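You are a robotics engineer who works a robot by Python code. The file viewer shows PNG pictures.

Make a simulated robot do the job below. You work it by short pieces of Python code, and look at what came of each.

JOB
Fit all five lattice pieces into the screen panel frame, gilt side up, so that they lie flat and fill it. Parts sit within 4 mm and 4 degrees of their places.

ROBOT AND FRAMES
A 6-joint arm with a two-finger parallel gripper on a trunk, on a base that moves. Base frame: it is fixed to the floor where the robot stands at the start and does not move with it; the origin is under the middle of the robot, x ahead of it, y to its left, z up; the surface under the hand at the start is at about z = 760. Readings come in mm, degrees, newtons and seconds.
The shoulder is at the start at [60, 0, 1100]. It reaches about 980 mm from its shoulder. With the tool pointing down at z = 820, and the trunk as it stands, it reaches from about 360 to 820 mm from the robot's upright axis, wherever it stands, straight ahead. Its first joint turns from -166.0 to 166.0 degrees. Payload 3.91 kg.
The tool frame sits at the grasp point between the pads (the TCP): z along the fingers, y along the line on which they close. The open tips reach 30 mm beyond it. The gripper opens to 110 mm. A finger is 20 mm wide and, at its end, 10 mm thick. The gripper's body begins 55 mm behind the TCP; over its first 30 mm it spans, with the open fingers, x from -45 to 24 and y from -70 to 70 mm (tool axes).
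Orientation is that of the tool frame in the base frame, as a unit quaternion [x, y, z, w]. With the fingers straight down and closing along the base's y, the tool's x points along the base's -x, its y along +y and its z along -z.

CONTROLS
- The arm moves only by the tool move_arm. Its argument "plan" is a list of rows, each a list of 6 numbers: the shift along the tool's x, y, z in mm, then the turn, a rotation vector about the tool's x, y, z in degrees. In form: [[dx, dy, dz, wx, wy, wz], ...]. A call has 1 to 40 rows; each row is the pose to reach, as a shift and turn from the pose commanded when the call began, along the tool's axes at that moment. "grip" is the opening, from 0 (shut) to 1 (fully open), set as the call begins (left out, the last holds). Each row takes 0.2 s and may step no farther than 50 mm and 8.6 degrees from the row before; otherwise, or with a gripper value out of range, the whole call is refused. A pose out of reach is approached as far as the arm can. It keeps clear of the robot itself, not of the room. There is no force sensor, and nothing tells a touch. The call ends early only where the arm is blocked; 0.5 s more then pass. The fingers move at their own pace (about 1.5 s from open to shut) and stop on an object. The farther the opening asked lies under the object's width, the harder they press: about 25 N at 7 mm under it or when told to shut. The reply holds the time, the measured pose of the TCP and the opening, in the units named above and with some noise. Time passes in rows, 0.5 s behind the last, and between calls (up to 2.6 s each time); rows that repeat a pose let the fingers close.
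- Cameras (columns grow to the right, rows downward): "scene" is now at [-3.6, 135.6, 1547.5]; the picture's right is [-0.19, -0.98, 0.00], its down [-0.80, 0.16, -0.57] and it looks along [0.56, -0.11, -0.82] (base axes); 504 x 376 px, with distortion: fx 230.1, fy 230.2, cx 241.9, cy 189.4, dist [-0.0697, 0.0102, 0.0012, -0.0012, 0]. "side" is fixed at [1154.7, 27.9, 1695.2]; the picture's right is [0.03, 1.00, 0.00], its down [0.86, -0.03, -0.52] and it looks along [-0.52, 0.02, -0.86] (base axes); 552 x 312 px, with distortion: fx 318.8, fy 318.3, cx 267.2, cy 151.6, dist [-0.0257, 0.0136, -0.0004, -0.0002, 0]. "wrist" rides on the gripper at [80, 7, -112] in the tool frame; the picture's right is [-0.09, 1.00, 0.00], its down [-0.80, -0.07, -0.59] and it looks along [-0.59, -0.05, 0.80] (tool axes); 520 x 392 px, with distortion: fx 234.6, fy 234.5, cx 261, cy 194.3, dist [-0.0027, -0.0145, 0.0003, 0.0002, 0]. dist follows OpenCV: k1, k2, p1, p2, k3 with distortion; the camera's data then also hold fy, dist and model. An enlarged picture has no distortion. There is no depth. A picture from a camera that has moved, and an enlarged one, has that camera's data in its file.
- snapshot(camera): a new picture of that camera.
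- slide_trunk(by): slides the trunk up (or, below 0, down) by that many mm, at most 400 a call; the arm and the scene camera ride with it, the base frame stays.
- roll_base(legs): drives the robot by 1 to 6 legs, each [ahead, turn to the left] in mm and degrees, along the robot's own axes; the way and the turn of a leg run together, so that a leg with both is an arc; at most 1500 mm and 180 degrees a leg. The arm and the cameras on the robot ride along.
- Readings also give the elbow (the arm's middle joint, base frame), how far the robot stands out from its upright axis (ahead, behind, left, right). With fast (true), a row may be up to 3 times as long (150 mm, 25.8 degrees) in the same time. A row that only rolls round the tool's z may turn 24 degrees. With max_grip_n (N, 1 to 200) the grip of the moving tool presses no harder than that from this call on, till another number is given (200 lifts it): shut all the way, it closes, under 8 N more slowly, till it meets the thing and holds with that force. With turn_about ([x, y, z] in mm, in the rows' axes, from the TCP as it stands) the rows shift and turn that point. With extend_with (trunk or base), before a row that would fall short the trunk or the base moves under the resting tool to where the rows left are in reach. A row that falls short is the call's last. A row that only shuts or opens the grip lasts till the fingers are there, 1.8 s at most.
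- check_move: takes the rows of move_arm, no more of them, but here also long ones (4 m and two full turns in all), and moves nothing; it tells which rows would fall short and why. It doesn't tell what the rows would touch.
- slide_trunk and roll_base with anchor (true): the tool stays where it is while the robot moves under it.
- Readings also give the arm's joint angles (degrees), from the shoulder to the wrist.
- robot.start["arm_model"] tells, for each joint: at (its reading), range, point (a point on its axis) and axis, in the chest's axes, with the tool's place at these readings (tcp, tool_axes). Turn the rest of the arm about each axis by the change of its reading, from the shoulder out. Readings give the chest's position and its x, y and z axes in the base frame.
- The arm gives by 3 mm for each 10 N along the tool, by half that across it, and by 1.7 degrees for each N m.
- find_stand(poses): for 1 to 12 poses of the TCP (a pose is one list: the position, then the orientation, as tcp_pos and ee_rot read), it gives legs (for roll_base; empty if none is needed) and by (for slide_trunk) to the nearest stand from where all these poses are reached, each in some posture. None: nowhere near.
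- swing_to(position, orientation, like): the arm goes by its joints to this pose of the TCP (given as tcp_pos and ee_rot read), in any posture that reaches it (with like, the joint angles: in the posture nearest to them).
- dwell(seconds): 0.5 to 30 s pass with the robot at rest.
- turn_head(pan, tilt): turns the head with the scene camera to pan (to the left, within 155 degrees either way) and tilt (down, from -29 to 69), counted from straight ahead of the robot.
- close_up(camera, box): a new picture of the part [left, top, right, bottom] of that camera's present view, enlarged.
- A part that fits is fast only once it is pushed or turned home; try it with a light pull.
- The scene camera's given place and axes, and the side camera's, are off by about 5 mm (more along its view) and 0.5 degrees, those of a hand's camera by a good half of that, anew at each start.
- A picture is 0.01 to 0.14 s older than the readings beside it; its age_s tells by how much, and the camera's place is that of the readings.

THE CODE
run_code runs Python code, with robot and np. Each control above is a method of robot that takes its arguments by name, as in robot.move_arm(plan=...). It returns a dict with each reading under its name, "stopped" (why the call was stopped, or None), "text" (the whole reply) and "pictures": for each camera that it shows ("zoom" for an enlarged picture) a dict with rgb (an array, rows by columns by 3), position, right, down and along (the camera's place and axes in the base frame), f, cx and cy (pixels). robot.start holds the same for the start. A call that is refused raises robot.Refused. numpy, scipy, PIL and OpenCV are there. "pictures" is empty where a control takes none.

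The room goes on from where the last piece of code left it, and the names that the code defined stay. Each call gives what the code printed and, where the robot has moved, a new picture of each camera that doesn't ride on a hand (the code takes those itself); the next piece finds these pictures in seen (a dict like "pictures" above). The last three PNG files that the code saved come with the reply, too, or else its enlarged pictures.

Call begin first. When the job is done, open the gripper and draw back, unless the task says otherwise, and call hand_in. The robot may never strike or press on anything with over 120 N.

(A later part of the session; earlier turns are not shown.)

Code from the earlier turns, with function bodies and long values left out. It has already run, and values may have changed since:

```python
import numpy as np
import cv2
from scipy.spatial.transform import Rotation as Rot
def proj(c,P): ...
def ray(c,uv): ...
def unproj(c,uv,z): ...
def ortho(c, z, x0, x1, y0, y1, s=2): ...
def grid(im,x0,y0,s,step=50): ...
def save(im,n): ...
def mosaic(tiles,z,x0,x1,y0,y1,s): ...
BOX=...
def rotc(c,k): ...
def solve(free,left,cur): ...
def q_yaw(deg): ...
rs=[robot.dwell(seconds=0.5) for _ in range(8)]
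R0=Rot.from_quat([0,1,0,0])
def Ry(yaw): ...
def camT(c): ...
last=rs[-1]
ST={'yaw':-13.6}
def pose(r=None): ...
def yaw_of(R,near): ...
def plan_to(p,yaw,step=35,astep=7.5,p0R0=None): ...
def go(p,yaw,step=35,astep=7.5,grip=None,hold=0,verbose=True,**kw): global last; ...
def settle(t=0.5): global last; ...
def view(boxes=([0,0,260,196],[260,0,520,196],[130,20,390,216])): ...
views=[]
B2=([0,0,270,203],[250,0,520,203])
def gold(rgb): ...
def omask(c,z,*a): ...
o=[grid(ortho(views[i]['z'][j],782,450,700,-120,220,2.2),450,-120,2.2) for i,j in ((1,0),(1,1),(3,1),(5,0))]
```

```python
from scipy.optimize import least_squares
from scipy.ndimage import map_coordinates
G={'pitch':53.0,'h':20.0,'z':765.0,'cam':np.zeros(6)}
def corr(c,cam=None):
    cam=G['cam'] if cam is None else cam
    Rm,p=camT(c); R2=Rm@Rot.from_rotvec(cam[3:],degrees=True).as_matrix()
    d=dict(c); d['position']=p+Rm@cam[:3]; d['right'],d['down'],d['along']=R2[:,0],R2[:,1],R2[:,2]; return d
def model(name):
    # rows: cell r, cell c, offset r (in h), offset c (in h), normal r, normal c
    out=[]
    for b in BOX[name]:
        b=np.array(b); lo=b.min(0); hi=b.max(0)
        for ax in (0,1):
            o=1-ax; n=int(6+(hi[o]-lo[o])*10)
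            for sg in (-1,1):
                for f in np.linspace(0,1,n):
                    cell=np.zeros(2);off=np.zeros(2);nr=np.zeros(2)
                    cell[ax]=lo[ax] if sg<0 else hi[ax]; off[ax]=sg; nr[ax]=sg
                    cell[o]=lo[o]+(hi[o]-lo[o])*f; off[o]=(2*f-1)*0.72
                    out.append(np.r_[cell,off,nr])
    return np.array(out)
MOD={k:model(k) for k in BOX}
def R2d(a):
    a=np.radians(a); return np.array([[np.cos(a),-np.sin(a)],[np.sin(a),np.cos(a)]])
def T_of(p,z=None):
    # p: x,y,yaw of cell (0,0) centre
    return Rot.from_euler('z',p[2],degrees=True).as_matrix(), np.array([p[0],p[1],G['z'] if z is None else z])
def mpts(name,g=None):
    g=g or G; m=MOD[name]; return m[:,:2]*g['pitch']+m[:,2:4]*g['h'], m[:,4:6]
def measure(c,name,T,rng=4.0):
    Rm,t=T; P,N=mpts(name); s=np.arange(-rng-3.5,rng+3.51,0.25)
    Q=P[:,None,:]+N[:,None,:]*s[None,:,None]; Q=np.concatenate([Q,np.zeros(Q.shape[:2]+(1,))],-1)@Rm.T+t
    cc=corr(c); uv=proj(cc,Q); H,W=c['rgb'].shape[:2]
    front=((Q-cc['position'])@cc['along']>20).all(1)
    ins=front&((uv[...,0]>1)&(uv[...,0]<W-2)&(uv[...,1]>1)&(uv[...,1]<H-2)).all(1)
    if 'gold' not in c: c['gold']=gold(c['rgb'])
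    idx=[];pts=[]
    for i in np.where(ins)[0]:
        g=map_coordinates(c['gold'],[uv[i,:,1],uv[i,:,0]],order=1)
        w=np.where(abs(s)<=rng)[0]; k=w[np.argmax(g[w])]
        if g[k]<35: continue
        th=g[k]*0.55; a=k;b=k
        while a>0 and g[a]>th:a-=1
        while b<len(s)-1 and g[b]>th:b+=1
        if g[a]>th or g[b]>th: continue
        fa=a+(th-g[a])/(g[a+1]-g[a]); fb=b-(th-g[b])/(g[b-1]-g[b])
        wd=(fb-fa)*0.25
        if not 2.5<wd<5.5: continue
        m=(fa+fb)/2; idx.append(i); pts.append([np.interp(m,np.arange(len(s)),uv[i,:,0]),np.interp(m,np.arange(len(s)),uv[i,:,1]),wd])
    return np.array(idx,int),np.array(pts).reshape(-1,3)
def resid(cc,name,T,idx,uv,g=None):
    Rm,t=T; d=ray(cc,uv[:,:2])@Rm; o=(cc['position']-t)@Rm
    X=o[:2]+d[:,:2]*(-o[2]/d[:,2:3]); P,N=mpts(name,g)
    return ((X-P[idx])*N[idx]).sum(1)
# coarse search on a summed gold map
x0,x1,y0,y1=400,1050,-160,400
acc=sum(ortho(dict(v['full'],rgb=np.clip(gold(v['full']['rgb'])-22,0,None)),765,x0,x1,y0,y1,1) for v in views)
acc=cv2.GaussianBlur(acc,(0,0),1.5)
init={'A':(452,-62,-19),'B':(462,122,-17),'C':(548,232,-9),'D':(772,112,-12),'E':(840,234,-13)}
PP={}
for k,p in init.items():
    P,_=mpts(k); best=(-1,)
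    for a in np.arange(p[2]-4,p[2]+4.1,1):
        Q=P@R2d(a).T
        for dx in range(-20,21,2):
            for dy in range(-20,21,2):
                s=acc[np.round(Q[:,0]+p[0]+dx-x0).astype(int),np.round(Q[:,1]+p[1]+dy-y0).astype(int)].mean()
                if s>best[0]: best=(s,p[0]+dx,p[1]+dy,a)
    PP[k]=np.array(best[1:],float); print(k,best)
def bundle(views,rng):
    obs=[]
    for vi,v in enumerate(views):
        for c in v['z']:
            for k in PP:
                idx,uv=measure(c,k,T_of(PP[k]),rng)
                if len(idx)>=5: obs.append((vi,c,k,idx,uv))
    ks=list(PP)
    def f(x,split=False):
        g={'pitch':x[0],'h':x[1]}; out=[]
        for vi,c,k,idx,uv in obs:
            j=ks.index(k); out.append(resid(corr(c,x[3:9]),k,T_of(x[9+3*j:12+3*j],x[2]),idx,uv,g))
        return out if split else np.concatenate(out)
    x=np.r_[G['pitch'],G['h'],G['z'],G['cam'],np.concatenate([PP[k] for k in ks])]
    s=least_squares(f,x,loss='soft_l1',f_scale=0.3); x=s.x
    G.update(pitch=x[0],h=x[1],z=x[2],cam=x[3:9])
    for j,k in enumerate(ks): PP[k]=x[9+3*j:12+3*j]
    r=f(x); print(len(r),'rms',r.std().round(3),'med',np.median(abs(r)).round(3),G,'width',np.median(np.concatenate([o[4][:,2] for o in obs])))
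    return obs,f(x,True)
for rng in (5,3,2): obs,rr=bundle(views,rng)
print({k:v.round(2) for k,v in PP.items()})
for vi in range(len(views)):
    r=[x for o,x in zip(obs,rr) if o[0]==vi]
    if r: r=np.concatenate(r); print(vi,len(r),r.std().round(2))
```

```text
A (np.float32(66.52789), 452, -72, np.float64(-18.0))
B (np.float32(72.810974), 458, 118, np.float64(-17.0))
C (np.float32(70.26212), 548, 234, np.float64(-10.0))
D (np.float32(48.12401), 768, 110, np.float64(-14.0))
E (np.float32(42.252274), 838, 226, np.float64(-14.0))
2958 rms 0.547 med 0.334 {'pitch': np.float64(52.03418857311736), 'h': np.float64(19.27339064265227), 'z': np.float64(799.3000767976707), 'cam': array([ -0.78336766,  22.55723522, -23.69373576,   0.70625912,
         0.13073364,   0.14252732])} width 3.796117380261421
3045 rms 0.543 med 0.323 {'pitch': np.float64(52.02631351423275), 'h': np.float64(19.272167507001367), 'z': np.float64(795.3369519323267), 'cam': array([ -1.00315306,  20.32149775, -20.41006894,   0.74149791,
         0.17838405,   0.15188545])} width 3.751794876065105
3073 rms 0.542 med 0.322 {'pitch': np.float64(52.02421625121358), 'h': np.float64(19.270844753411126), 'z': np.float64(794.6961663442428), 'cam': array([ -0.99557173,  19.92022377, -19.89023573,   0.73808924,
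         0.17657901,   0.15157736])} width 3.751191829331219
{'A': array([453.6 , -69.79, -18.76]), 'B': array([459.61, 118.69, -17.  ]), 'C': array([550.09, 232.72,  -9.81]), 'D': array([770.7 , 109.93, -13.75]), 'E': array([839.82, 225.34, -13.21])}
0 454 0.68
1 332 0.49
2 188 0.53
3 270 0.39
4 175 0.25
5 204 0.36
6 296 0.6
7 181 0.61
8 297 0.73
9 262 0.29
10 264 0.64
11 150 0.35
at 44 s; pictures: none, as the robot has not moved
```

```python
Rtc=[];ptc=[]
for v in views:
    Rm,p=camT(v['full']); Rtc.append((v['R'].inv()*Rot.from_matrix(Rm)).as_quat()); ptc.append(v['R'].inv().apply(p-v['tcp']))
RTC=Rot.from_quat(Rtc).mean(); PTC=np.mean(ptc,0); print(RTC.as_matrix().round(4),PTC,np.std(ptc,0))
def toolpose(c):
    Rm,p=camT(c); R=Rot.from_matrix(Rm)*RTC.inv(); return p-R.apply(PTC),R
zc=RTC.as_matrix()[2]  # tool z in camera axes
dz=G['cam'][:3]@zc; G['cam'][:3]-=dz*zc; G['z']+=dz; print(dz,G, 'offset in tool',RTC.apply(G['cam'][:3]))
for vi in range(len(views)):
    ob=[o for o in obs if o[0]==vi]
    if not ob: continue
    def f(x):
        out=[]
        for _,c,k,idx,uv in ob:
            cc=corr(c); Rz=Rot.from_euler('z',x[3],degrees=True); tcp=views[vi]['tcp']
            cc['position']=Rz.apply(cc['position']-tcp)+tcp+x[:3]
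            for a in ('right','down','along'): cc[a]=Rz.apply(cc[a])
            out.append(resid(cc,k,T_of(PP[k]),idx,uv))
        return np.concatenate(out)
    s=least_squares(f,np.zeros(4),loss='soft_l1',f_scale=0.2); print(vi,views[vi]['tcp'],round(yaw_of(views[vi]['R'],0)),s.x.round(2),f(s.x).std().round(3))
```

```text
[[-8.820e-02 -8.010e-01 -5.921e-01]
 [ 9.961e-01 -7.080e-02 -5.250e-02]
 [ 1.000e-04 -5.944e-01  8.042e-01]] [  80.36960669    6.77829749 -112.17634279] [1.05283417 0.94015525 0.88786758]
-27.835838772879175 {'pitch': np.float64(52.02421625121358), 'h': np.float64(19.270844753411126), 'z': np.float64(766.8603275713637), 'cam': array([-0.9916867 ,  3.37461483,  2.49450751,  0.73808924,  0.17657901,
        0.15157736])} offset in tool [-4.09271070e+00 -1.35784927e+00  9.96646554e-15]
0 [640.5 121.  950.7] -14 [-0.26 -0.82 -0.65  0.  ] 0.223
1 [589.9  58.8 919.9] -14 [-0.12  0.56  0.44 -0.04] 0.174
2 [599.2 150.8 899. ] 60 [ 0.28 -0.48 -0.09  0.11] 0.3
3 [580.4 101.  900.2] 130 [ 0.23  0.3  -0.2   0.02] 0.249
4 [641.3 297.9 899.2] 20 [ 0.03  0.07 -0.48 -0.11] 0.158
5 [600.9  21.6 900.8] -80 [ 0.07 -0.17  0.08  0.08] 0.205
6 [600.5  60.1 929.9] -160 [ 0.67  0.2   0.5  -0.14] 0.264
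7 [681.3 139.4 909.8] -166 [-0.52 -0.95  0.22  0.01] 0.251
8 [860.4 169.7 899.2] -100 [ 0.31 -0.26 -1.09 -0.01] 0.4
9 [901.3 202.  900.3] -14 [ 0.28  0.05  0.2  -0.02] 0.197
10 [880.  229.9 901.4] 70 [-0.54  0.13  0.32 -0.17] 0.223
11 [859.3 -21.  899.7] -14 [-0.18 -0.46  0.07  0.06] 0.219
at 44 s; pictures: none, as the robot has not moved
```

```python
for v,p in zip(views,ptc):
    tp,R=toolpose(v['full']); print(p.round(1),(tp-v['tcp']).round(1),(R*v['R'].inv()).as_rotvec(degrees=True).round(2), [ (z['position']-v['full']['position']).round(1) for z in v['z']][:1])
go([800,-200,880],-14)
for i in range(6):
    c=robot.snapshot(camera='wrist')['pictures']['wrist']; tp,R=toolpose(c)
    print(last['t'],last['tcp_pos'],last['ee_rot'],tp.round(1),(R*Ry(-14).inv()).as_rotvec(degrees=True).round(2)); settle()
```

```text
[  80.5    6.8 -112.6] [-0.   0.4  0.4] [0.02 0.   0.2 ] [array([0., 0., 0.])]
[  80.4    5.9 -110.9] [-0.2 -0.7 -1.3] [ 0.02 -0.01  0.08] [array([0., 0., 0.])]
[  78.9    7.2 -113.7] [0.4 1.3 1.4] [-0.12 -0.03 -0.01] [array([0., 0., 0.])]
[  81.3    7.9 -112.7] [-0.1 -1.5  0.4] [-0.04 -0.06 -0.  ] [array([0., 0., 0.])]
[  80.     8.  -112.3] [-0.1  1.2 -0. ] [-0.05  0.06 -0.03] [array([0., 0., 0.])]
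[  79.8    6.9 -112.3] [ 0.  -0.7  0.2] [-0.06  0.04 -0.07] [array([0., 0., 0.])]
[  78.     7.6 -112.6] [-1.8 -1.7  0.4] [-0.05 -0.05 -0.01] [array([0., 0., 0.])]
[  82.1    7.4 -111.6] [ 1.6 -0.2 -0.4] [-0.15  0.08 -0.14] [array([0., 0., 0.])]
[  80.5    6.7 -113.7] [-0.2  0.1  1.5] [-0.05  0.01 -0.04] [array([0., 0., 0.])]
[  80.6    4.5 -111.8] [-0.8 -2.  -0.5] [ 0.09  0.05 -0.08] [array([0., 0., 0.])]
[  81.9    6.3 -111. ] [-0.1 -1.5 -1.1] [-0.   -0.09  0.14] [array([0., 0., 0.])]
[  80.8    5.7 -110.9] [-0.7 -1.  -1.3] [ 0.05 -0.01 -0.06] [array([0., 0., 0.])]
[  80.2    7.2 -112.2] [0.5 0.1 0.2] [-0.12 -0.07  0.01] [array([0., 0., 0.])]
at [800.0, -198.5, 879.7] yaw -13.90 err [ 0.   1.5 -0.3] q [0.121, 0.993, -0.004, 0.001] open 109.8 j [10.2, 54.5, 0.0, 77.1, -0.4, 48.3, -9.6] chest z 1099.0
44.6 [800.0, -198.5, 879.7] [0.121, 0.993, -0.004, 0.001] [ 800.  -200.5  878.4] [-0.41 -0.05  0.03]
45.1 [799.9, -198.7, 879.8] [0.122, 0.993, -0.003, 0.0] [ 799.9 -200.7  878.5] [-0.35  0.    0.01]
45.6 [799.9, -198.8, 879.8] [0.122, 0.993, -0.003, 0.0] [ 799.9 -200.7  878.5] [-0.35  0.01  0.01]
46.1 [799.9, -198.8, 879.8] [0.122, 0.993, -0.003, 0.0] [ 799.9 -200.7  878.6] [-0.35  0.    0.01]
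46.6 [799.9, -198.8, 879.8] [0.122, 0.993, -0.003, 0.0] [ 799.9 -200.7  878.5] [-0.35  0.    0.01]
47.1 [799.9, -198.8, 879.8] [0.122, 0.993, -0.003, 0.0] [ 799.9 -200.7  878.5] [-0.35  0.01  0.01]
at 48 s; pictures: scene, side
```

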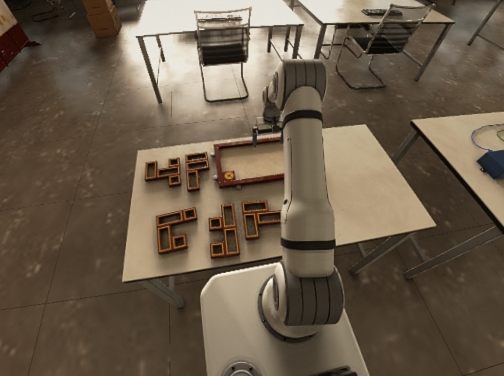

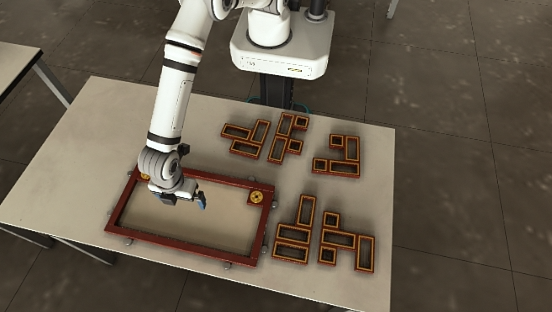

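```python
class Trk:
    def __init__(s): s.reset()
    def reset(s):
        s.dp=np.zeros(3); s.dR=Rot.identity(); s.m=[]; s.p0,s.R0=pose(); s.add()
    def add(s):
        p,R=pose(); s.m.append((s.dp.copy(),s.dR,p,R,0.9,0.15))
        c=robot.snapshot(camera='wrist')['pictures']['wrist']; p,R=toolpose(c); s.m.append((s.dp.copy(),s.dR,p,R,0.6,0.12)); s.fit(); return c
    def fit(s):
        m=s.m[-60:]
        DP=np.array([a[0] for a in m]); DR=Rot.concatenate([a[1] for a in m]); MP=np.array([a[2] for a in m]); MR=Rot.concatenate([a[3] for a in m]); sp=np.array([a[4] for a in m])[:,None]; sr=np.array([a[5] for a in m])[:,None]
        def f(x):
            R=Rot.from_rotvec(x[3:],degrees=True)*s.R0
            return np.r_[((s.p0+x[:3]+R.apply(DP)-MP)/sp).ravel(),((R*DR*MR.inv()).as_rotvec(degrees=True)/sr).ravel()]
        x=least_squares(f,np.zeros(6),loss='soft_l1',f_scale=2).x; s.p0=s.p0+x[:3]; s.R0=Rot.from_rotvec(x[3:],degrees=True)*s.R0
    def cmd(s): return s.p0+s.R0.apply(s.dp), s.R0*s.dR
    def adv(s,row):
        s.dp=s.dp+s.dR.apply(row[:3]); s.dR=s.dR*Rot.from_rotvec(row[3:],degrees=True)
trk=Trk()
def RT(yaw,tilt=(0,0)): return Ry(yaw)*Rot.from_rotvec([tilt[0],tilt[1],0],degrees=True)
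def mv(p,yaw,tilt=(0,0),step=40,astep=8,grip=None,hold=1,learn=True,verbose=True,ease=True,**kw):
    global last
    p=np.array(p,float); pa,Ra=trk.cmd(); ya=yaw_of(Ra,ST['yaw']); ta=(Ry(ya).inv()*Ra).as_rotvec(degrees=True)[:2]; tilt=np.array(tilt,float)
    n=max(np.linalg.norm(p-pa)/step,np.hypot(yaw-ya,np.linalg.norm(tilt-ta))/astep)
    if ease and n>1.5:
        N=int(np.ceil(n))+2; w=np.ones(N); w[[0,-1]]=0.33; w[[1,-2]]=0.67; fs=np.cumsum(w)/w.sum()
    else:
        N=int(max(1,np.ceil(n))); fs=np.arange(1,N+1)/N
    fs=list(fs)+[1.0]*hold
    while fs:
        ch=[]; pc,Rc=trk.cmd(); yc=yaw_of(Rc,ST['yaw'])
        while fs and len(ch)<40 and abs(ya+(yaw-ya)*fs[0]-yc)<170: ch.append(fs.pop(0))
        rows=[[float(v) for v in np.r_[Rc.inv().apply(pa+(p-pa)*f-pc),(Rc.inv()*RT(ya+(yaw-ya)*f,ta+(tilt-ta)*f)).as_rotvec(degrees=True)]] for f in ch]
        a=dict(plan=rows,**kw)
        if grip is not None: a['grip']=grip
        last=robot.move_arm(**a); trk.adv(np.array(rows[-1])); ST['yaw']=yaw_of(pose()[1],ya+(yaw-ya)*ch[-1])
        if last['stopped'] or np.linalg.norm(pose()[0]-trk.cmd()[0])>8:
            print('PROBLEM',last['text']); trk.reset(); raise RuntimeError('move stopped or short')
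    pc,Rc=trk.cmd()
    c=trk.add() if learn else robot.snapshot(camera='wrist')['pictures']['wrist']
    tp,R=toolpose(c)
    if verbose: print('cmd',pc.round(1),'yaw %.1f'%yaw,'read-cmd',(pose()[0]-pc).round(1),'cam-cmd',(tp-pc).round(1),(R*Rc.inv()).as_rotvec(degrees=True).round(2),'open',last['opening'],'j7',last['joint angles'][6],'cz',last['chest position'][2])
def view(boxes=B2):
    v={'full':robot.snapshot(camera='wrist')['pictures']['wrist'],'tcp':pose()[0],'R':pose()[1],'open':last['opening'],'cmd':trk.cmd()}
    v['z']=[robot.close_up(camera='wrist',box=list(b))['pictures']['zoom'] for b in boxes]
    return v
v2=[]
for p,y,t in [([720,-290,870],-14,(0,0)),([800,-20,870],-14,(0,0)),([850,160,860],-14,(0,0)),([870,230,850],-14,(0,-22)),([660,300,850],-14,(0,-22)),([580,80,850],-14,(0,-22)),([580,60,870],-14,(0,20)),([580,60,850],-14,(20,0)),([580,60,850],-14,(-20,0)),([570,0,830],-14,(0,0)),([570,10,830],-100,(0,0)),([570,20,830],-160,(0,0))]:
    mv(p,y,t); v2.append(view())
save(np.vstack([np.hstack([v['full']['rgb'][:240] for v in v2[i:i+3]]) for i in (0,3,6,9)]),'a.png')
```

```text
cmd [ 720. -290.  870.] yaw -14.0 read-cmd [-0.6  0.8  0. ] cam-cmd [0.3 0.1 0.3] [ 0.31 -0.2   0.06] open 109.8 j7 -21.1 cz 1099.0
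cmd [800. -20. 870.] yaw -14.0 read-cmd [-0.4  1.  -0.6] cam-cmd [ 0.2 -0.2 -0.7] [ 0.24 -0.13 -0.03] open 109.8 j7 5.7 cz 1099.0
cmd [850. 160. 860.] yaw -14.0 read-cmd [1.3 1.2 1.8] cam-cmd [1.6 1.1 0. ] [ 0.09 -0.1   0.06] open 109.8 j7 22.5 cz 1099.0
cmd [870. 230. 850.] yaw -14.0 read-cmd [ 1.2  0.8 -1.1] cam-cmd [1.4 0.8 0.7] [-0.06  0.12 -0.08] open 109.8 j7 55.8 cz 1099.1
cmd [660. 300. 850.] yaw -14.0 read-cmd [1.  1.  0.2] cam-cmd [ 1.2 -0.2  0.4] [-0.1   0.07 -0.12] open 109.8 j7 116.9 cz 1099.0
PROBLEM t: 58.9
tcp_pos: [592.2, 109.5, 852.5]
ee_rot: [0.12, 0.975, -0.026, 0.187]
opening: 109.8
joint angles: [-25.3, 34.2, 0.0, 141.8, -148.1, 18.3, 173.5]
elbow: [456.3, 117.2, 1410.2]
out of reach, approached as far as the arm can: row 7 (row 7: joint 6 at its end (1 is at the shoulder); short by 18.0 mm and 1.0 degrees)
joints allow a turn about the tool's z of: [0.0, -340.0]
trunk travel left (down, up): [-525.0, 85.0]
robot x, y, heading: [145.1, 77.2, -13.3]
stands out: [446.0, 260.0, 263.0, 263.0]
chest position: [148.0, 77.7, 1099.0]
chest axes: [[0.9718, -0.2358, -0.0002], [0.2358, 0.9718, 0.0], [0.0002, 0.0, 1.0]]
head pan, tilt: [-11.2, 55.0]
Traceback (most recent call last):
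  File "code15", line 48, in <module>
    mv(p,y,t); v2.append(view())
    ~~^^^^^^^
  File "code15", line 37, in mv
    print('PROBLEM',last['text']); trk.reset(); raise RuntimeError('move stopped or short')
                                                ^^^^^^^^^^^^^^^^^^^^^^^^^^^^^^^^^^^^^^^^^^^
RuntimeError: move stopped or short
at 59 s; pictures: scene, side, 137_zoom.png, 141_zoom.png, 142_zoom.png
```

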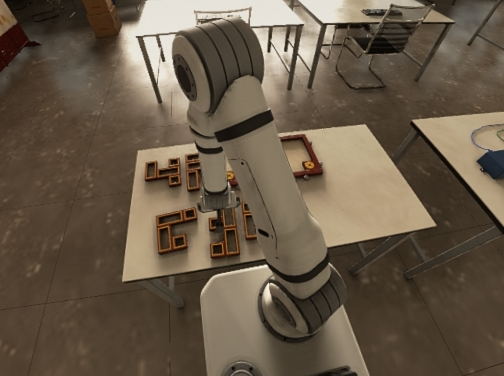

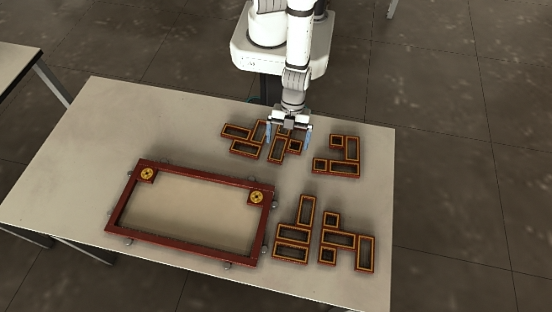

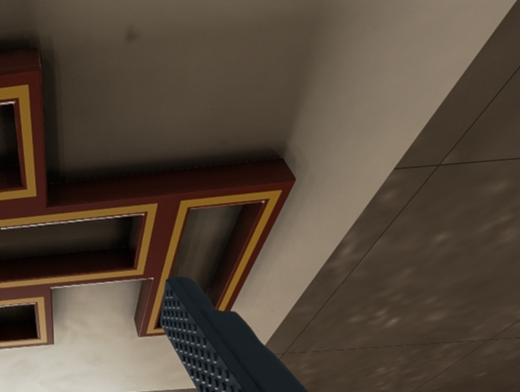

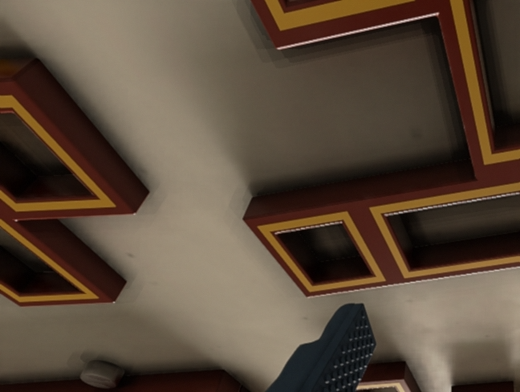

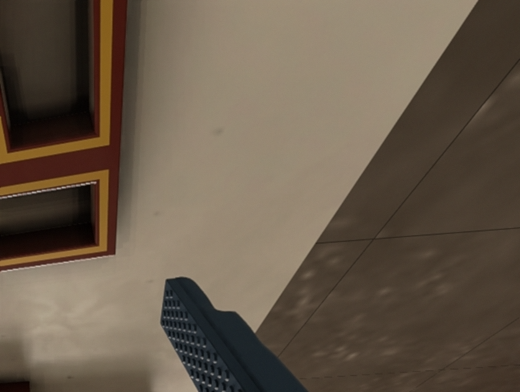

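```python
mv([660,300,860],-14,(0,-22),step=25); print(last['joint angles'])
mv([780,260,880],-14,(0,-22),step=25); print(last['joint angles'])
mv([780,260,880],-14,(0,0),astep=4); print(last['joint angles'])
```

```text
cmd [660. 300. 860.] yaw -14.0 read-cmd [-0.3  0.6 -1.2] cam-cmd [ 1.1  1.6 -1.1] [-0.3   0.26  0.01] open 109.8 j7 112.3 cz 1099.0
[-47.6, 40.5, 0.0, 117.9, -67.4, 17.6, 112.3]
cmd [780. 260. 880.] yaw -14.0 read-cmd [-1.2 -1.3  0.7] cam-cmd [ 0.1 -0.8 -0.1] [-0.08 -0.2  -0.06] open 109.8 j7 74.9 cz 1099.0
[-36.9, 44.6, 0.0, 102.0, -41.5, 20.3, 74.9]
cmd [780. 260. 880.] yaw -14.0 read-cmd [-0.9  0.   0.4] cam-cmd [ 0.4  1.2 -0.7] [ 0.14 -0.04 -0.18] open 109.8 j7 32.9 cz 1099.0
[-32.5, 49.3, 0.0, 88.1, 0.2, 42.5, 32.9]
at 66 s; pictures: scene, side
```

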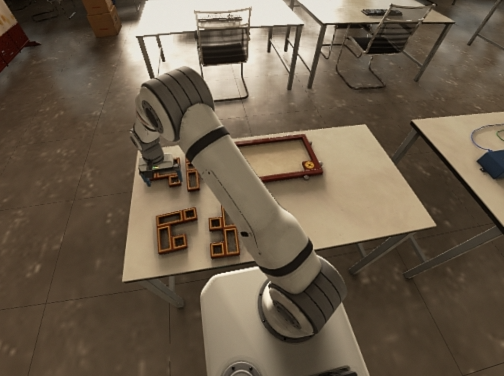

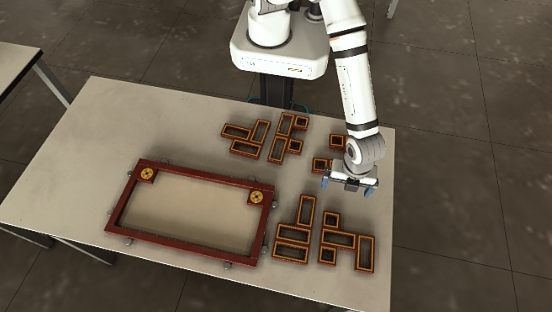

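```python
for p,y,t in [([650,260,860],0,(0,0)),([600,60,850],-14,(0,18)),([580,30,820],-14,(0,0)),([560,30,820],-100,(0,0)),([570,40,820],-160,(0,0)),([600,60,820],70,(0,0)),([880,160,820],-14,(0,0)),([880,160,830],-14,(0,20)),([860,170,820],-110,(0,0))]:
    mv(p,y,t); v2.append(view())
allv=views+v2
def shiftcam(cc,tcp,x):
    cc=dict(cc); Rz=Rot.from_rotvec(x[3:6],degrees=True).as_matrix()
    cc['position']=Rz@(cc['position']-tcp)+tcp+x[:3]
    for a in ('right','down','along'): cc[a]=Rz@cc[a]
    return cc
from scipy.sparse import lil_matrix
def bundle2(vs,rng):
    obs=[]
    for vi,v in enumerate(vs):
        for c in v['z']:
            for k in PP:
                idx,uv=measure(c,k,T_of(PP[k]),rng)
                if len(idx)>=5: obs.append((vi,c,k,idx,uv))
    ks=list(PP); nv=len(vs)
    def f(x,split=False):
        g={'pitch':x[0],'h':x[1]}; out=[]; dv=x[24:].reshape(nv,6)
        for vi,c,k,idx,uv in obs:
            j=ks.index(k); out.append(resid(shiftcam(corr(c,x[3:9]),c['position'],dv[vi]),k,T_of(x[9+3*j:12+3*j],x[2]),idx,uv,g))
        if split: return out
        r=np.concatenate(out); r=np.sign(r)*np.sqrt(2*0.04*(np.sqrt(1+r*r/0.04)-1))
        return np.r_[r/0.35,(dv/np.array([.5,.5,.5,.1,.1,.1])).ravel(),x[3:6]/3,x[6:9]/0.4]
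    x=np.r_[G['pitch'],G['h'],G['z'],G['cam'],np.concatenate([PP[k] for k in ks]),np.zeros(nv*6)]
    n=len(f(x)); S=lil_matrix((n,len(x)),dtype=int); i=0
    for vi,c,k,idx,uv in obs: S[i:i+len(idx),:24]=1; S[i:i+len(idx),24+6*vi:30+6*vi]=1; i+=len(idx)
    for j in range(nv*6): S[i+j,24+j]=1
    S[-6:,3:9]=1
    from scipy.optimize._numdiff import approx_derivative
    s=least_squares(f,x,jac=lambda x:approx_derivative(f,x,method='2-point',abs_step=1e-5,sparsity=S).toarray(),max_nfev=15); x=s.x
    G.update(pitch=x[0],h=x[1],z=x[2],cam=x[3:9])
    for j,k in enumerate(ks): PP[k]=x[9+3*j:12+3*j]
    r=np.concatenate(f(x,True)); print(len(r),'rms',r.std().round(3),'med',np.median(abs(r)).round(3),G,RTC.apply(G['cam'][:3]))
    print('sd',np.sqrt(np.diag(np.linalg.inv(s.jac.T@s.jac)))[:12].round(2))
    return x[24:].reshape(nv,6)
dv=bundle2(allv,3); dv=bundle2(allv,2.5); print(dv.round(2)); print({k:v.round(2) for k,v in PP.items()})
```

```text
cmd [650. 260. 860.] yaw 0.0 read-cmd [ 1.  -0.3 -0.7] cam-cmd [ 0.  -0.6  0.2] [ 0.01 -0.08 -0.08] open 109.8 j7 23.8 cz 1099.0
cmd [600.  60. 850.] yaw -14.0 read-cmd [-1.2  1.  -0.3] cam-cmd [-2.2 -1.  -0.7] [-0.2   0.01  0.04] open 109.8 j7 6.9 cz 1099.0
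cmd [580.  30. 820.] yaw -14.0 read-cmd [0.  0.6 0.8] cam-cmd [-1.1  1.9  0.3] [-0.05 -0.11 -0.03] open 109.8 j7 9.5 cz 1099.1
cmd [560.  30. 820.] yaw -100.0 read-cmd [ 0.5 -0.3  0.5] cam-cmd [-0.4 -1.3  0.6] [-0.05  0.15  0.15] open 109.8 j7 95.1 cz 1099.0
cmd [570.  40. 820.] yaw -160.0 read-cmd [ 0.9  0.3 -0.5] cam-cmd [ 0.1 -1.5 -0.1] [-0.18  0.02 -0.07] open 109.8 j7 157.7 cz 1099.0
cmd [600.  60. 820.] yaw 70.0 read-cmd [-0.1  1.5  0.1] cam-cmd [-1.8  1.5 -1.8] [-0.13  0.11  0.01] open 109.8 j7 -69.7 cz 1099.0
cmd [880. 160. 820.] yaw -14.0 read-cmd [-0.4  0.4  0.2] cam-cmd [ 1.   0.3 -0.4] [0.06 0.13 0.05] open 109.8 j7 22.0 cz 1099.1
cmd [880. 160. 830.] yaw -14.0 read-cmd [ 0.3  1.7 -0.2] cam-cmd [1.  0.1 0.4] [-0.07 -0.32  0.06] open 109.8 j7 18.0 cz 1099.2
cmd [860. 170. 820.] yaw -110.0 read-cmd [ 0.6  0.1 -0.2] cam-cmd [ 0.1  0.5 -0.6] [-0.18 -0.08  0.03] open 109.8 j7 119.7 cz 1099.2
5148 rms 0.05 med 0.02 {'pitch': np.float64(52.08434741168106), 'h': np.float64(19.284765424743632), 'z': np.float64(774.7018283821689), 'cam': array([-1.30298729,  5.4838144 , -4.76605335,  0.16700805,  0.21929197,
        0.13169896])} [-1.45603303 -1.43597586 -7.09247502]
sd [0.04 0.02 1.14 0.13 0.68 0.95 0.03 0.03 0.04 0.25 0.26 0.05]
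5375 rms 0.049 med 0.021 {'pitch': np.float64(52.07331611227736), 'h': np.float64(19.28168355661707), 'z': np.float64(775.9214917974003), 'cam': array([-1.30738199,  6.16413969, -5.74189418,  0.1653772 ,  0.20998451,
        0.14456327])} [-1.42284626 -1.43728346 -8.28160246]
sd [0.04 0.02 0.77 0.13 0.47 0.63 0.03 0.03 0.04 0.25 0.26 0.05]
[[-0.58 -0.18 -0.63 -0.07  0.    0.  ]
 [-0.02  0.76  0.33  0.03  0.01 -0.01]
 [-0.01 -0.05 -0.58 -0.01 -0.02  0.  ]
 [-0.36  0.5  -0.48  0.   -0.04 -0.03]
 [-0.32  0.22 -0.01  0.02 -0.    0.01]
 [ 0.13 -0.26 -0.16 -0.   -0.01  0.05]
 [ 0.65  0.24  0.14  0.04 -0.04 -0.04]
 [-0.79 -0.45 -0.32  0.01 -0.02  0.15]
 [ 0.88 -0.38 -0.63  0.03  0.01  0.04]
 [ 0.61  0.26  0.41  0.   -0.06  0.03]
 [-0.1   0.3   0.87  0.03  0.07 -0.1 ]
 [ 0.38 -0.01  0.06 -0.03 -0.06  0.02]
 [ 0.   -0.    0.    0.   -0.    0.  ]
 [ 0.   -0.   -0.    0.   -0.    0.  ]
 [-0.2  -0.02  0.08 -0.01 -0.03  0.06]
 [ 0.04 -0.5   0.37 -0.04 -0.03 -0.06]
 [ 0.11 -0.2  -0.24  0.01  0.01 -0.07]
 [-0.66  0.72 -0.32  0.03  0.05 -0.01]
 [-0.43  0.08 -0.2   0.04  0.07 -0.04]
 [ 0.8   0.94  0.29  0.02 -0.08 -0.  ]
 [ 0.27 -1.2   0.48 -0.04 -0.03  0.01]
 [ 0.08  0.03 -0.45  0.03 -0.03 -0.  ]
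 [-0.36  0.83 -0.    0.07  0.03  0.05]
 [ 1.18 -0.7   1.06  0.04  0.05 -0.  ]
 [-0.89 -0.61  0.34  0.01  0.08 -0.01]
 [-0.66  0.16 -0.29  0.06  0.03  0.03]
 [ 0.25 -0.49 -0.13 -0.06 -0.02 -0.1 ]]
{'A': array([453.54, -69.49, -18.83]), 'B': array([459.54, 119.04, -17.14]), 'C': array([549.74, 232.55,  -9.71]), 'D': array([771.17, 109.63, -13.63]), 'E': array([840.27, 225.55, -13.14])}
at 91 s; pictures: scene, side, 193_zoom.png, 197_zoom.png, 198_zoom.png
```

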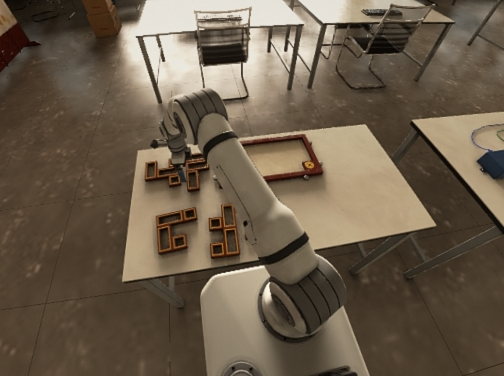

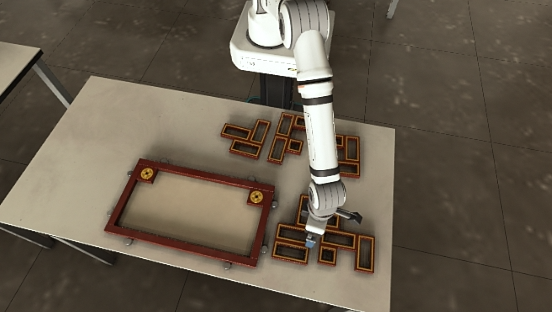

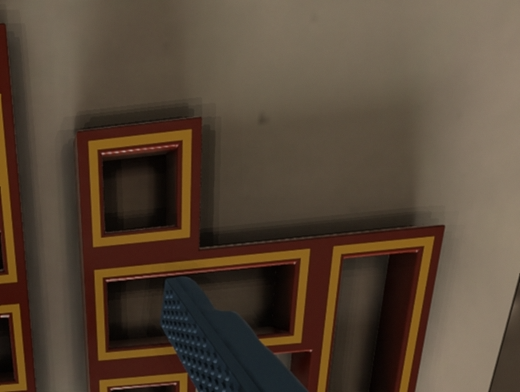

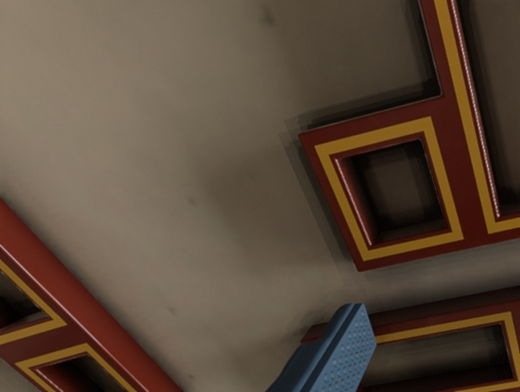

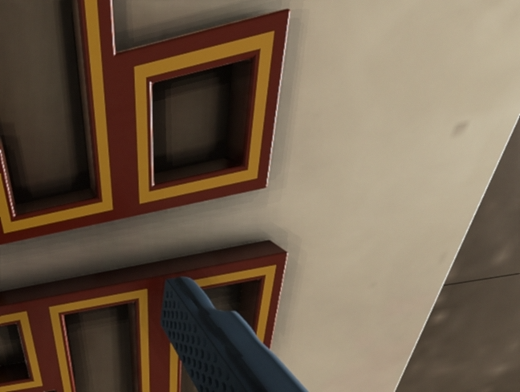

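```python
def toolcam(c):
    # camera in tool frame
    Rm=RTC.as_matrix(); d=dict(c); d['position']=PTC.copy(); d['right'],d['down'],d['along']=Rm[:,0],Rm[:,1],Rm[:,2]; return corr(d)
mv([860,170,850],-110)
out=[]
for b,sg in (([130,130,220,198],-1),([320,120,410,188],1)):
    z=robot.close_up(camera='wrist',box=b)['pictures']['zoom']; tc=toolcam(z); im=cv2.resize(z['rgb'],None,fx=1.5,fy=1.5,interpolation=cv2.INTER_CUBIC)
    im=np.clip(im*1.8,0,255).astype(np.uint8)
    for P in ([10,54.9,30],[-10,54.9,30],[10,64.9,30],[10,54.9,0],[-10,54.9,0]):
        u=(proj(tc,np.array(P)*[1,sg,1])+0.5)*1.5-0.5; cv2.circle(im,tuple(np.round(u).astype(int)),3,(255,0,0),-1)
    out.append(im)
save(np.hstack(out),'a.png')
def lortho(c,T,r0,r1,c0,c1,s,dz=0):
    Rm,t=T; Y,X=np.meshgrid(c0+np.arange(int((c1-c0)*s))/s,r0+np.arange(int((r1-r0)*s))/s)
    uv=proj(c,np.stack([X,Y,np.full_like(X,dz)],-1)@Rm.T+t).astype(np.float32)
    return cv2.remap(c['rgb'],uv[...,0],uv[...,1],cv2.INTER_CUBIC)
i=len(allv)-1; c=allv[i]['z'][1]; cc=shiftcam(corr(c),c['position'],dv[i])
save(grid(lortho(cc,T_of(PP['E']),60,145,-70,40,10),60,-70,10,5),'b.png')
print(R2d(-PP['E'][2])@(cc['position'][:2]-PP['E'][:2]),cc['position'][2]-G['z'])
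```

```text
cmd [860. 170. 850.] yaw -110.0 read-cmd [-0.3  0.6 -0.7] cam-cmd [ 0.2  1.2 -1.1] [-0.22 -0.1   0.08] open 109.8 j7 119.6 cz 1100.1
[46.64132402 28.60410717] 163.6296651361763
at 92 s; pictures: scene, side, a.png, b.png
```

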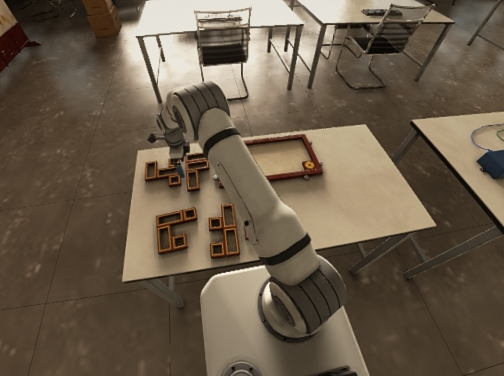

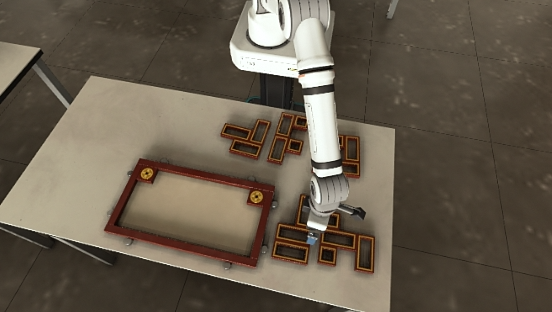

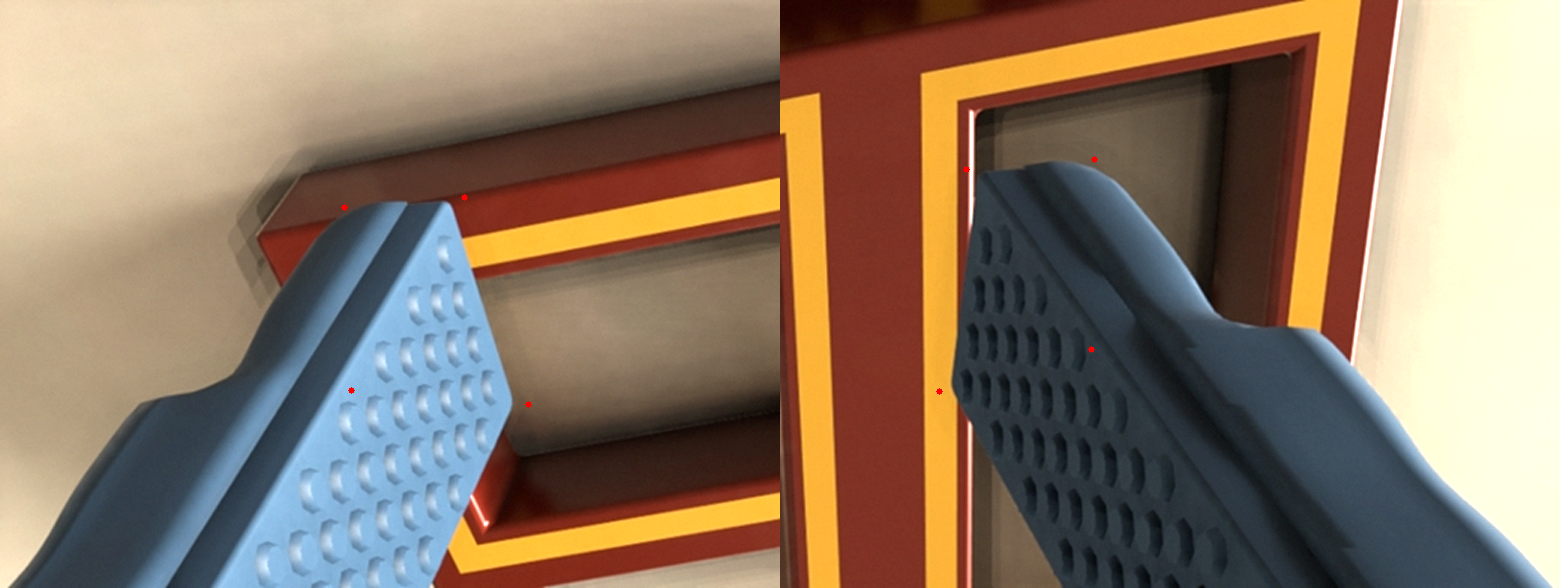

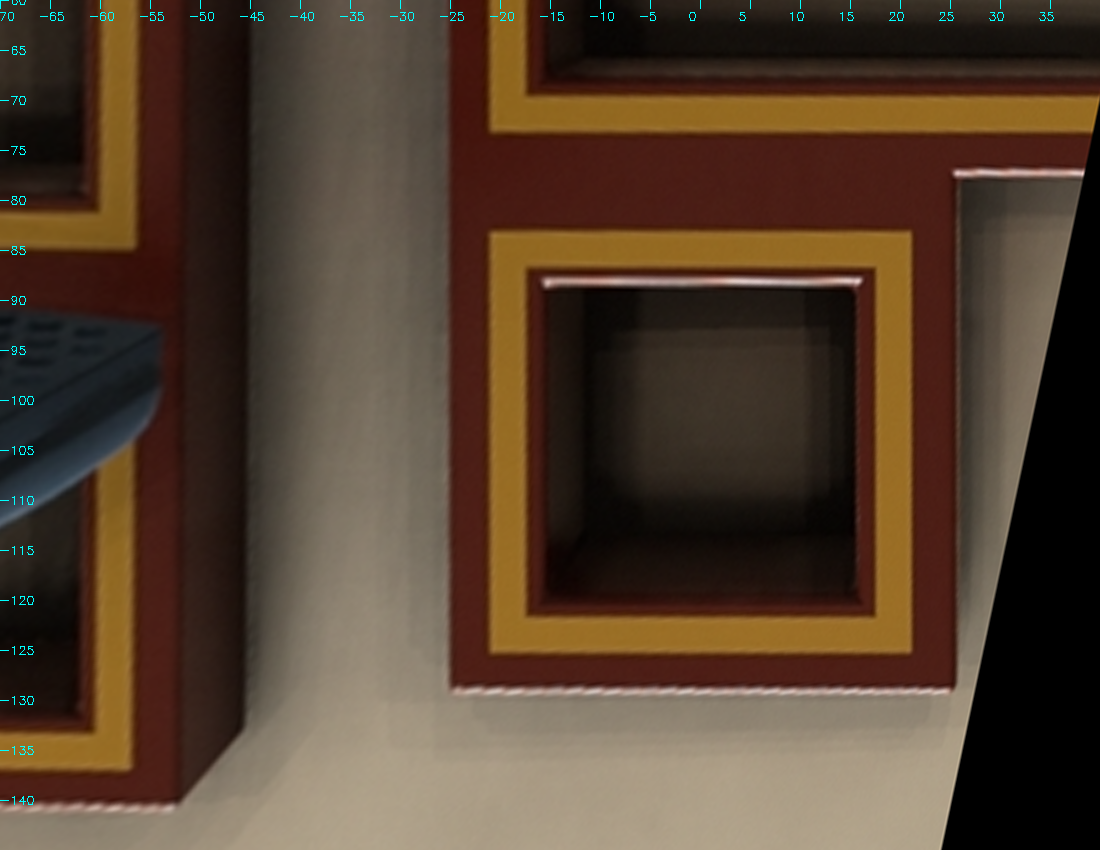

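```python
fv=[]
for p,y in [([800,10,860],-110),([850,-60,860],-104),([760,-80,860],-150),([720,-270,860],-150),([780,-330,860],-104),([800,-290,860],-14),([720,-300,860],-14),([720,-320,860],60),([800,-60,860],60),([890,-40,860],-14),([790,0,860],-14)]:
    mv(p,y); fv.append(view())
FP=np.array([663.,-352.,-14.5])
o=[]
for i in (0,2,3,5,6,9):
    v=fv[i]; im=np.maximum(*[lortho(corr(c),T_of(FP,778),-60,220,-60,430,1.5) for c in v['z']]); o.append(grid(im,-60,-60,1.5))
save(np.vstack([np.hstack(o[i:i+2]) for i in (0,2,4)]),'a.png')
```

```text
cmd [800.  10. 860.] yaw -110.0 read-cmd [-0.3 -0.2 -0.4] cam-cmd [-0.2 -0.2 -0.6] [-0.21 -0.16  0.07] open 109.8 j7 105.0 cz 1100.1
cmd [850. -60. 860.] yaw -104.0 read-cmd [-1.6  0.7  0.1] cam-cmd [-0.1 -1.8  0.2] [0.02 0.17 0.05] open 109.8 j7 93.2 cz 1100.2
cmd [760. -80. 860.] yaw -150.0 read-cmd [-0.1  1.  -0.9] cam-cmd [-1.  -0.4 -1.8] [ 0.14 -0.27 -0.1 ] open 109.8 j7 135.4 cz 1100.1
cmd [ 720. -270.  860.] yaw -150.0 read-cmd [0.6 0.3 0.6] cam-cmd [ 0.1 -1.3 -1.3] [ 0.13 -0.22  0.06] open 109.8 j7 116.7 cz 1100.1
cmd [ 780. -330.  860.] yaw -104.0 read-cmd [ 0.  -1.1  1.5] cam-cmd [-0.5 -1.8 -0.4] [0.23 0.05 0.06] open 109.8 j7 69.3 cz 1100.2
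cmd [ 800. -290.  860.] yaw -14.0 read-cmd [0.4 0.9 0.2] cam-cmd [1.1 0.5 0.5] [-0.14  0.15  0.11] open 109.8 j7 -16.6 cz 1100.2
cmd [ 720. -300.  860.] yaw -14.0 read-cmd [-1.5 -0.3  0.4] cam-cmd [-1.3 -0.1 -0.1] [-0.1   0.16 -0.07] open 109.8 j7 -21.0 cz 1100.1
cmd [ 720. -320.  860.] yaw 60.0 read-cmd [-0.1 -0.4 -0.4] cam-cmd [ 1.3 -0.5 -1.2] [-0.04  0.25 -0.08] open 109.8 j7 -96.5 cz 1100.1
cmd [800. -60. 860.] yaw 60.0 read-cmd [0.8 0.4 0.7] cam-cmd [ 0.5  0.3 -0.9] [-0.01  0.23 -0.25] open 109.8 j7 -71.4 cz 1100.1
cmd [890. -40. 860.] yaw -14.0 read-cmd [ 0.  -0.5  0.3] cam-cmd [ 0.5 -1.2  1.8] [-0.09  0.12  0.01] open 109.8 j7 5.4 cz 1100.1
cmd [790.   0. 860.] yaw -14.0 read-cmd [-0.4 -1.5  1.1] cam-cmd [ 0.  -0.8 -1. ] [-0.06 -0.08  0.24] open 109.8 j7 7.7 cz 1100.1
at 115 s; pictures: scene, side, a.png
```

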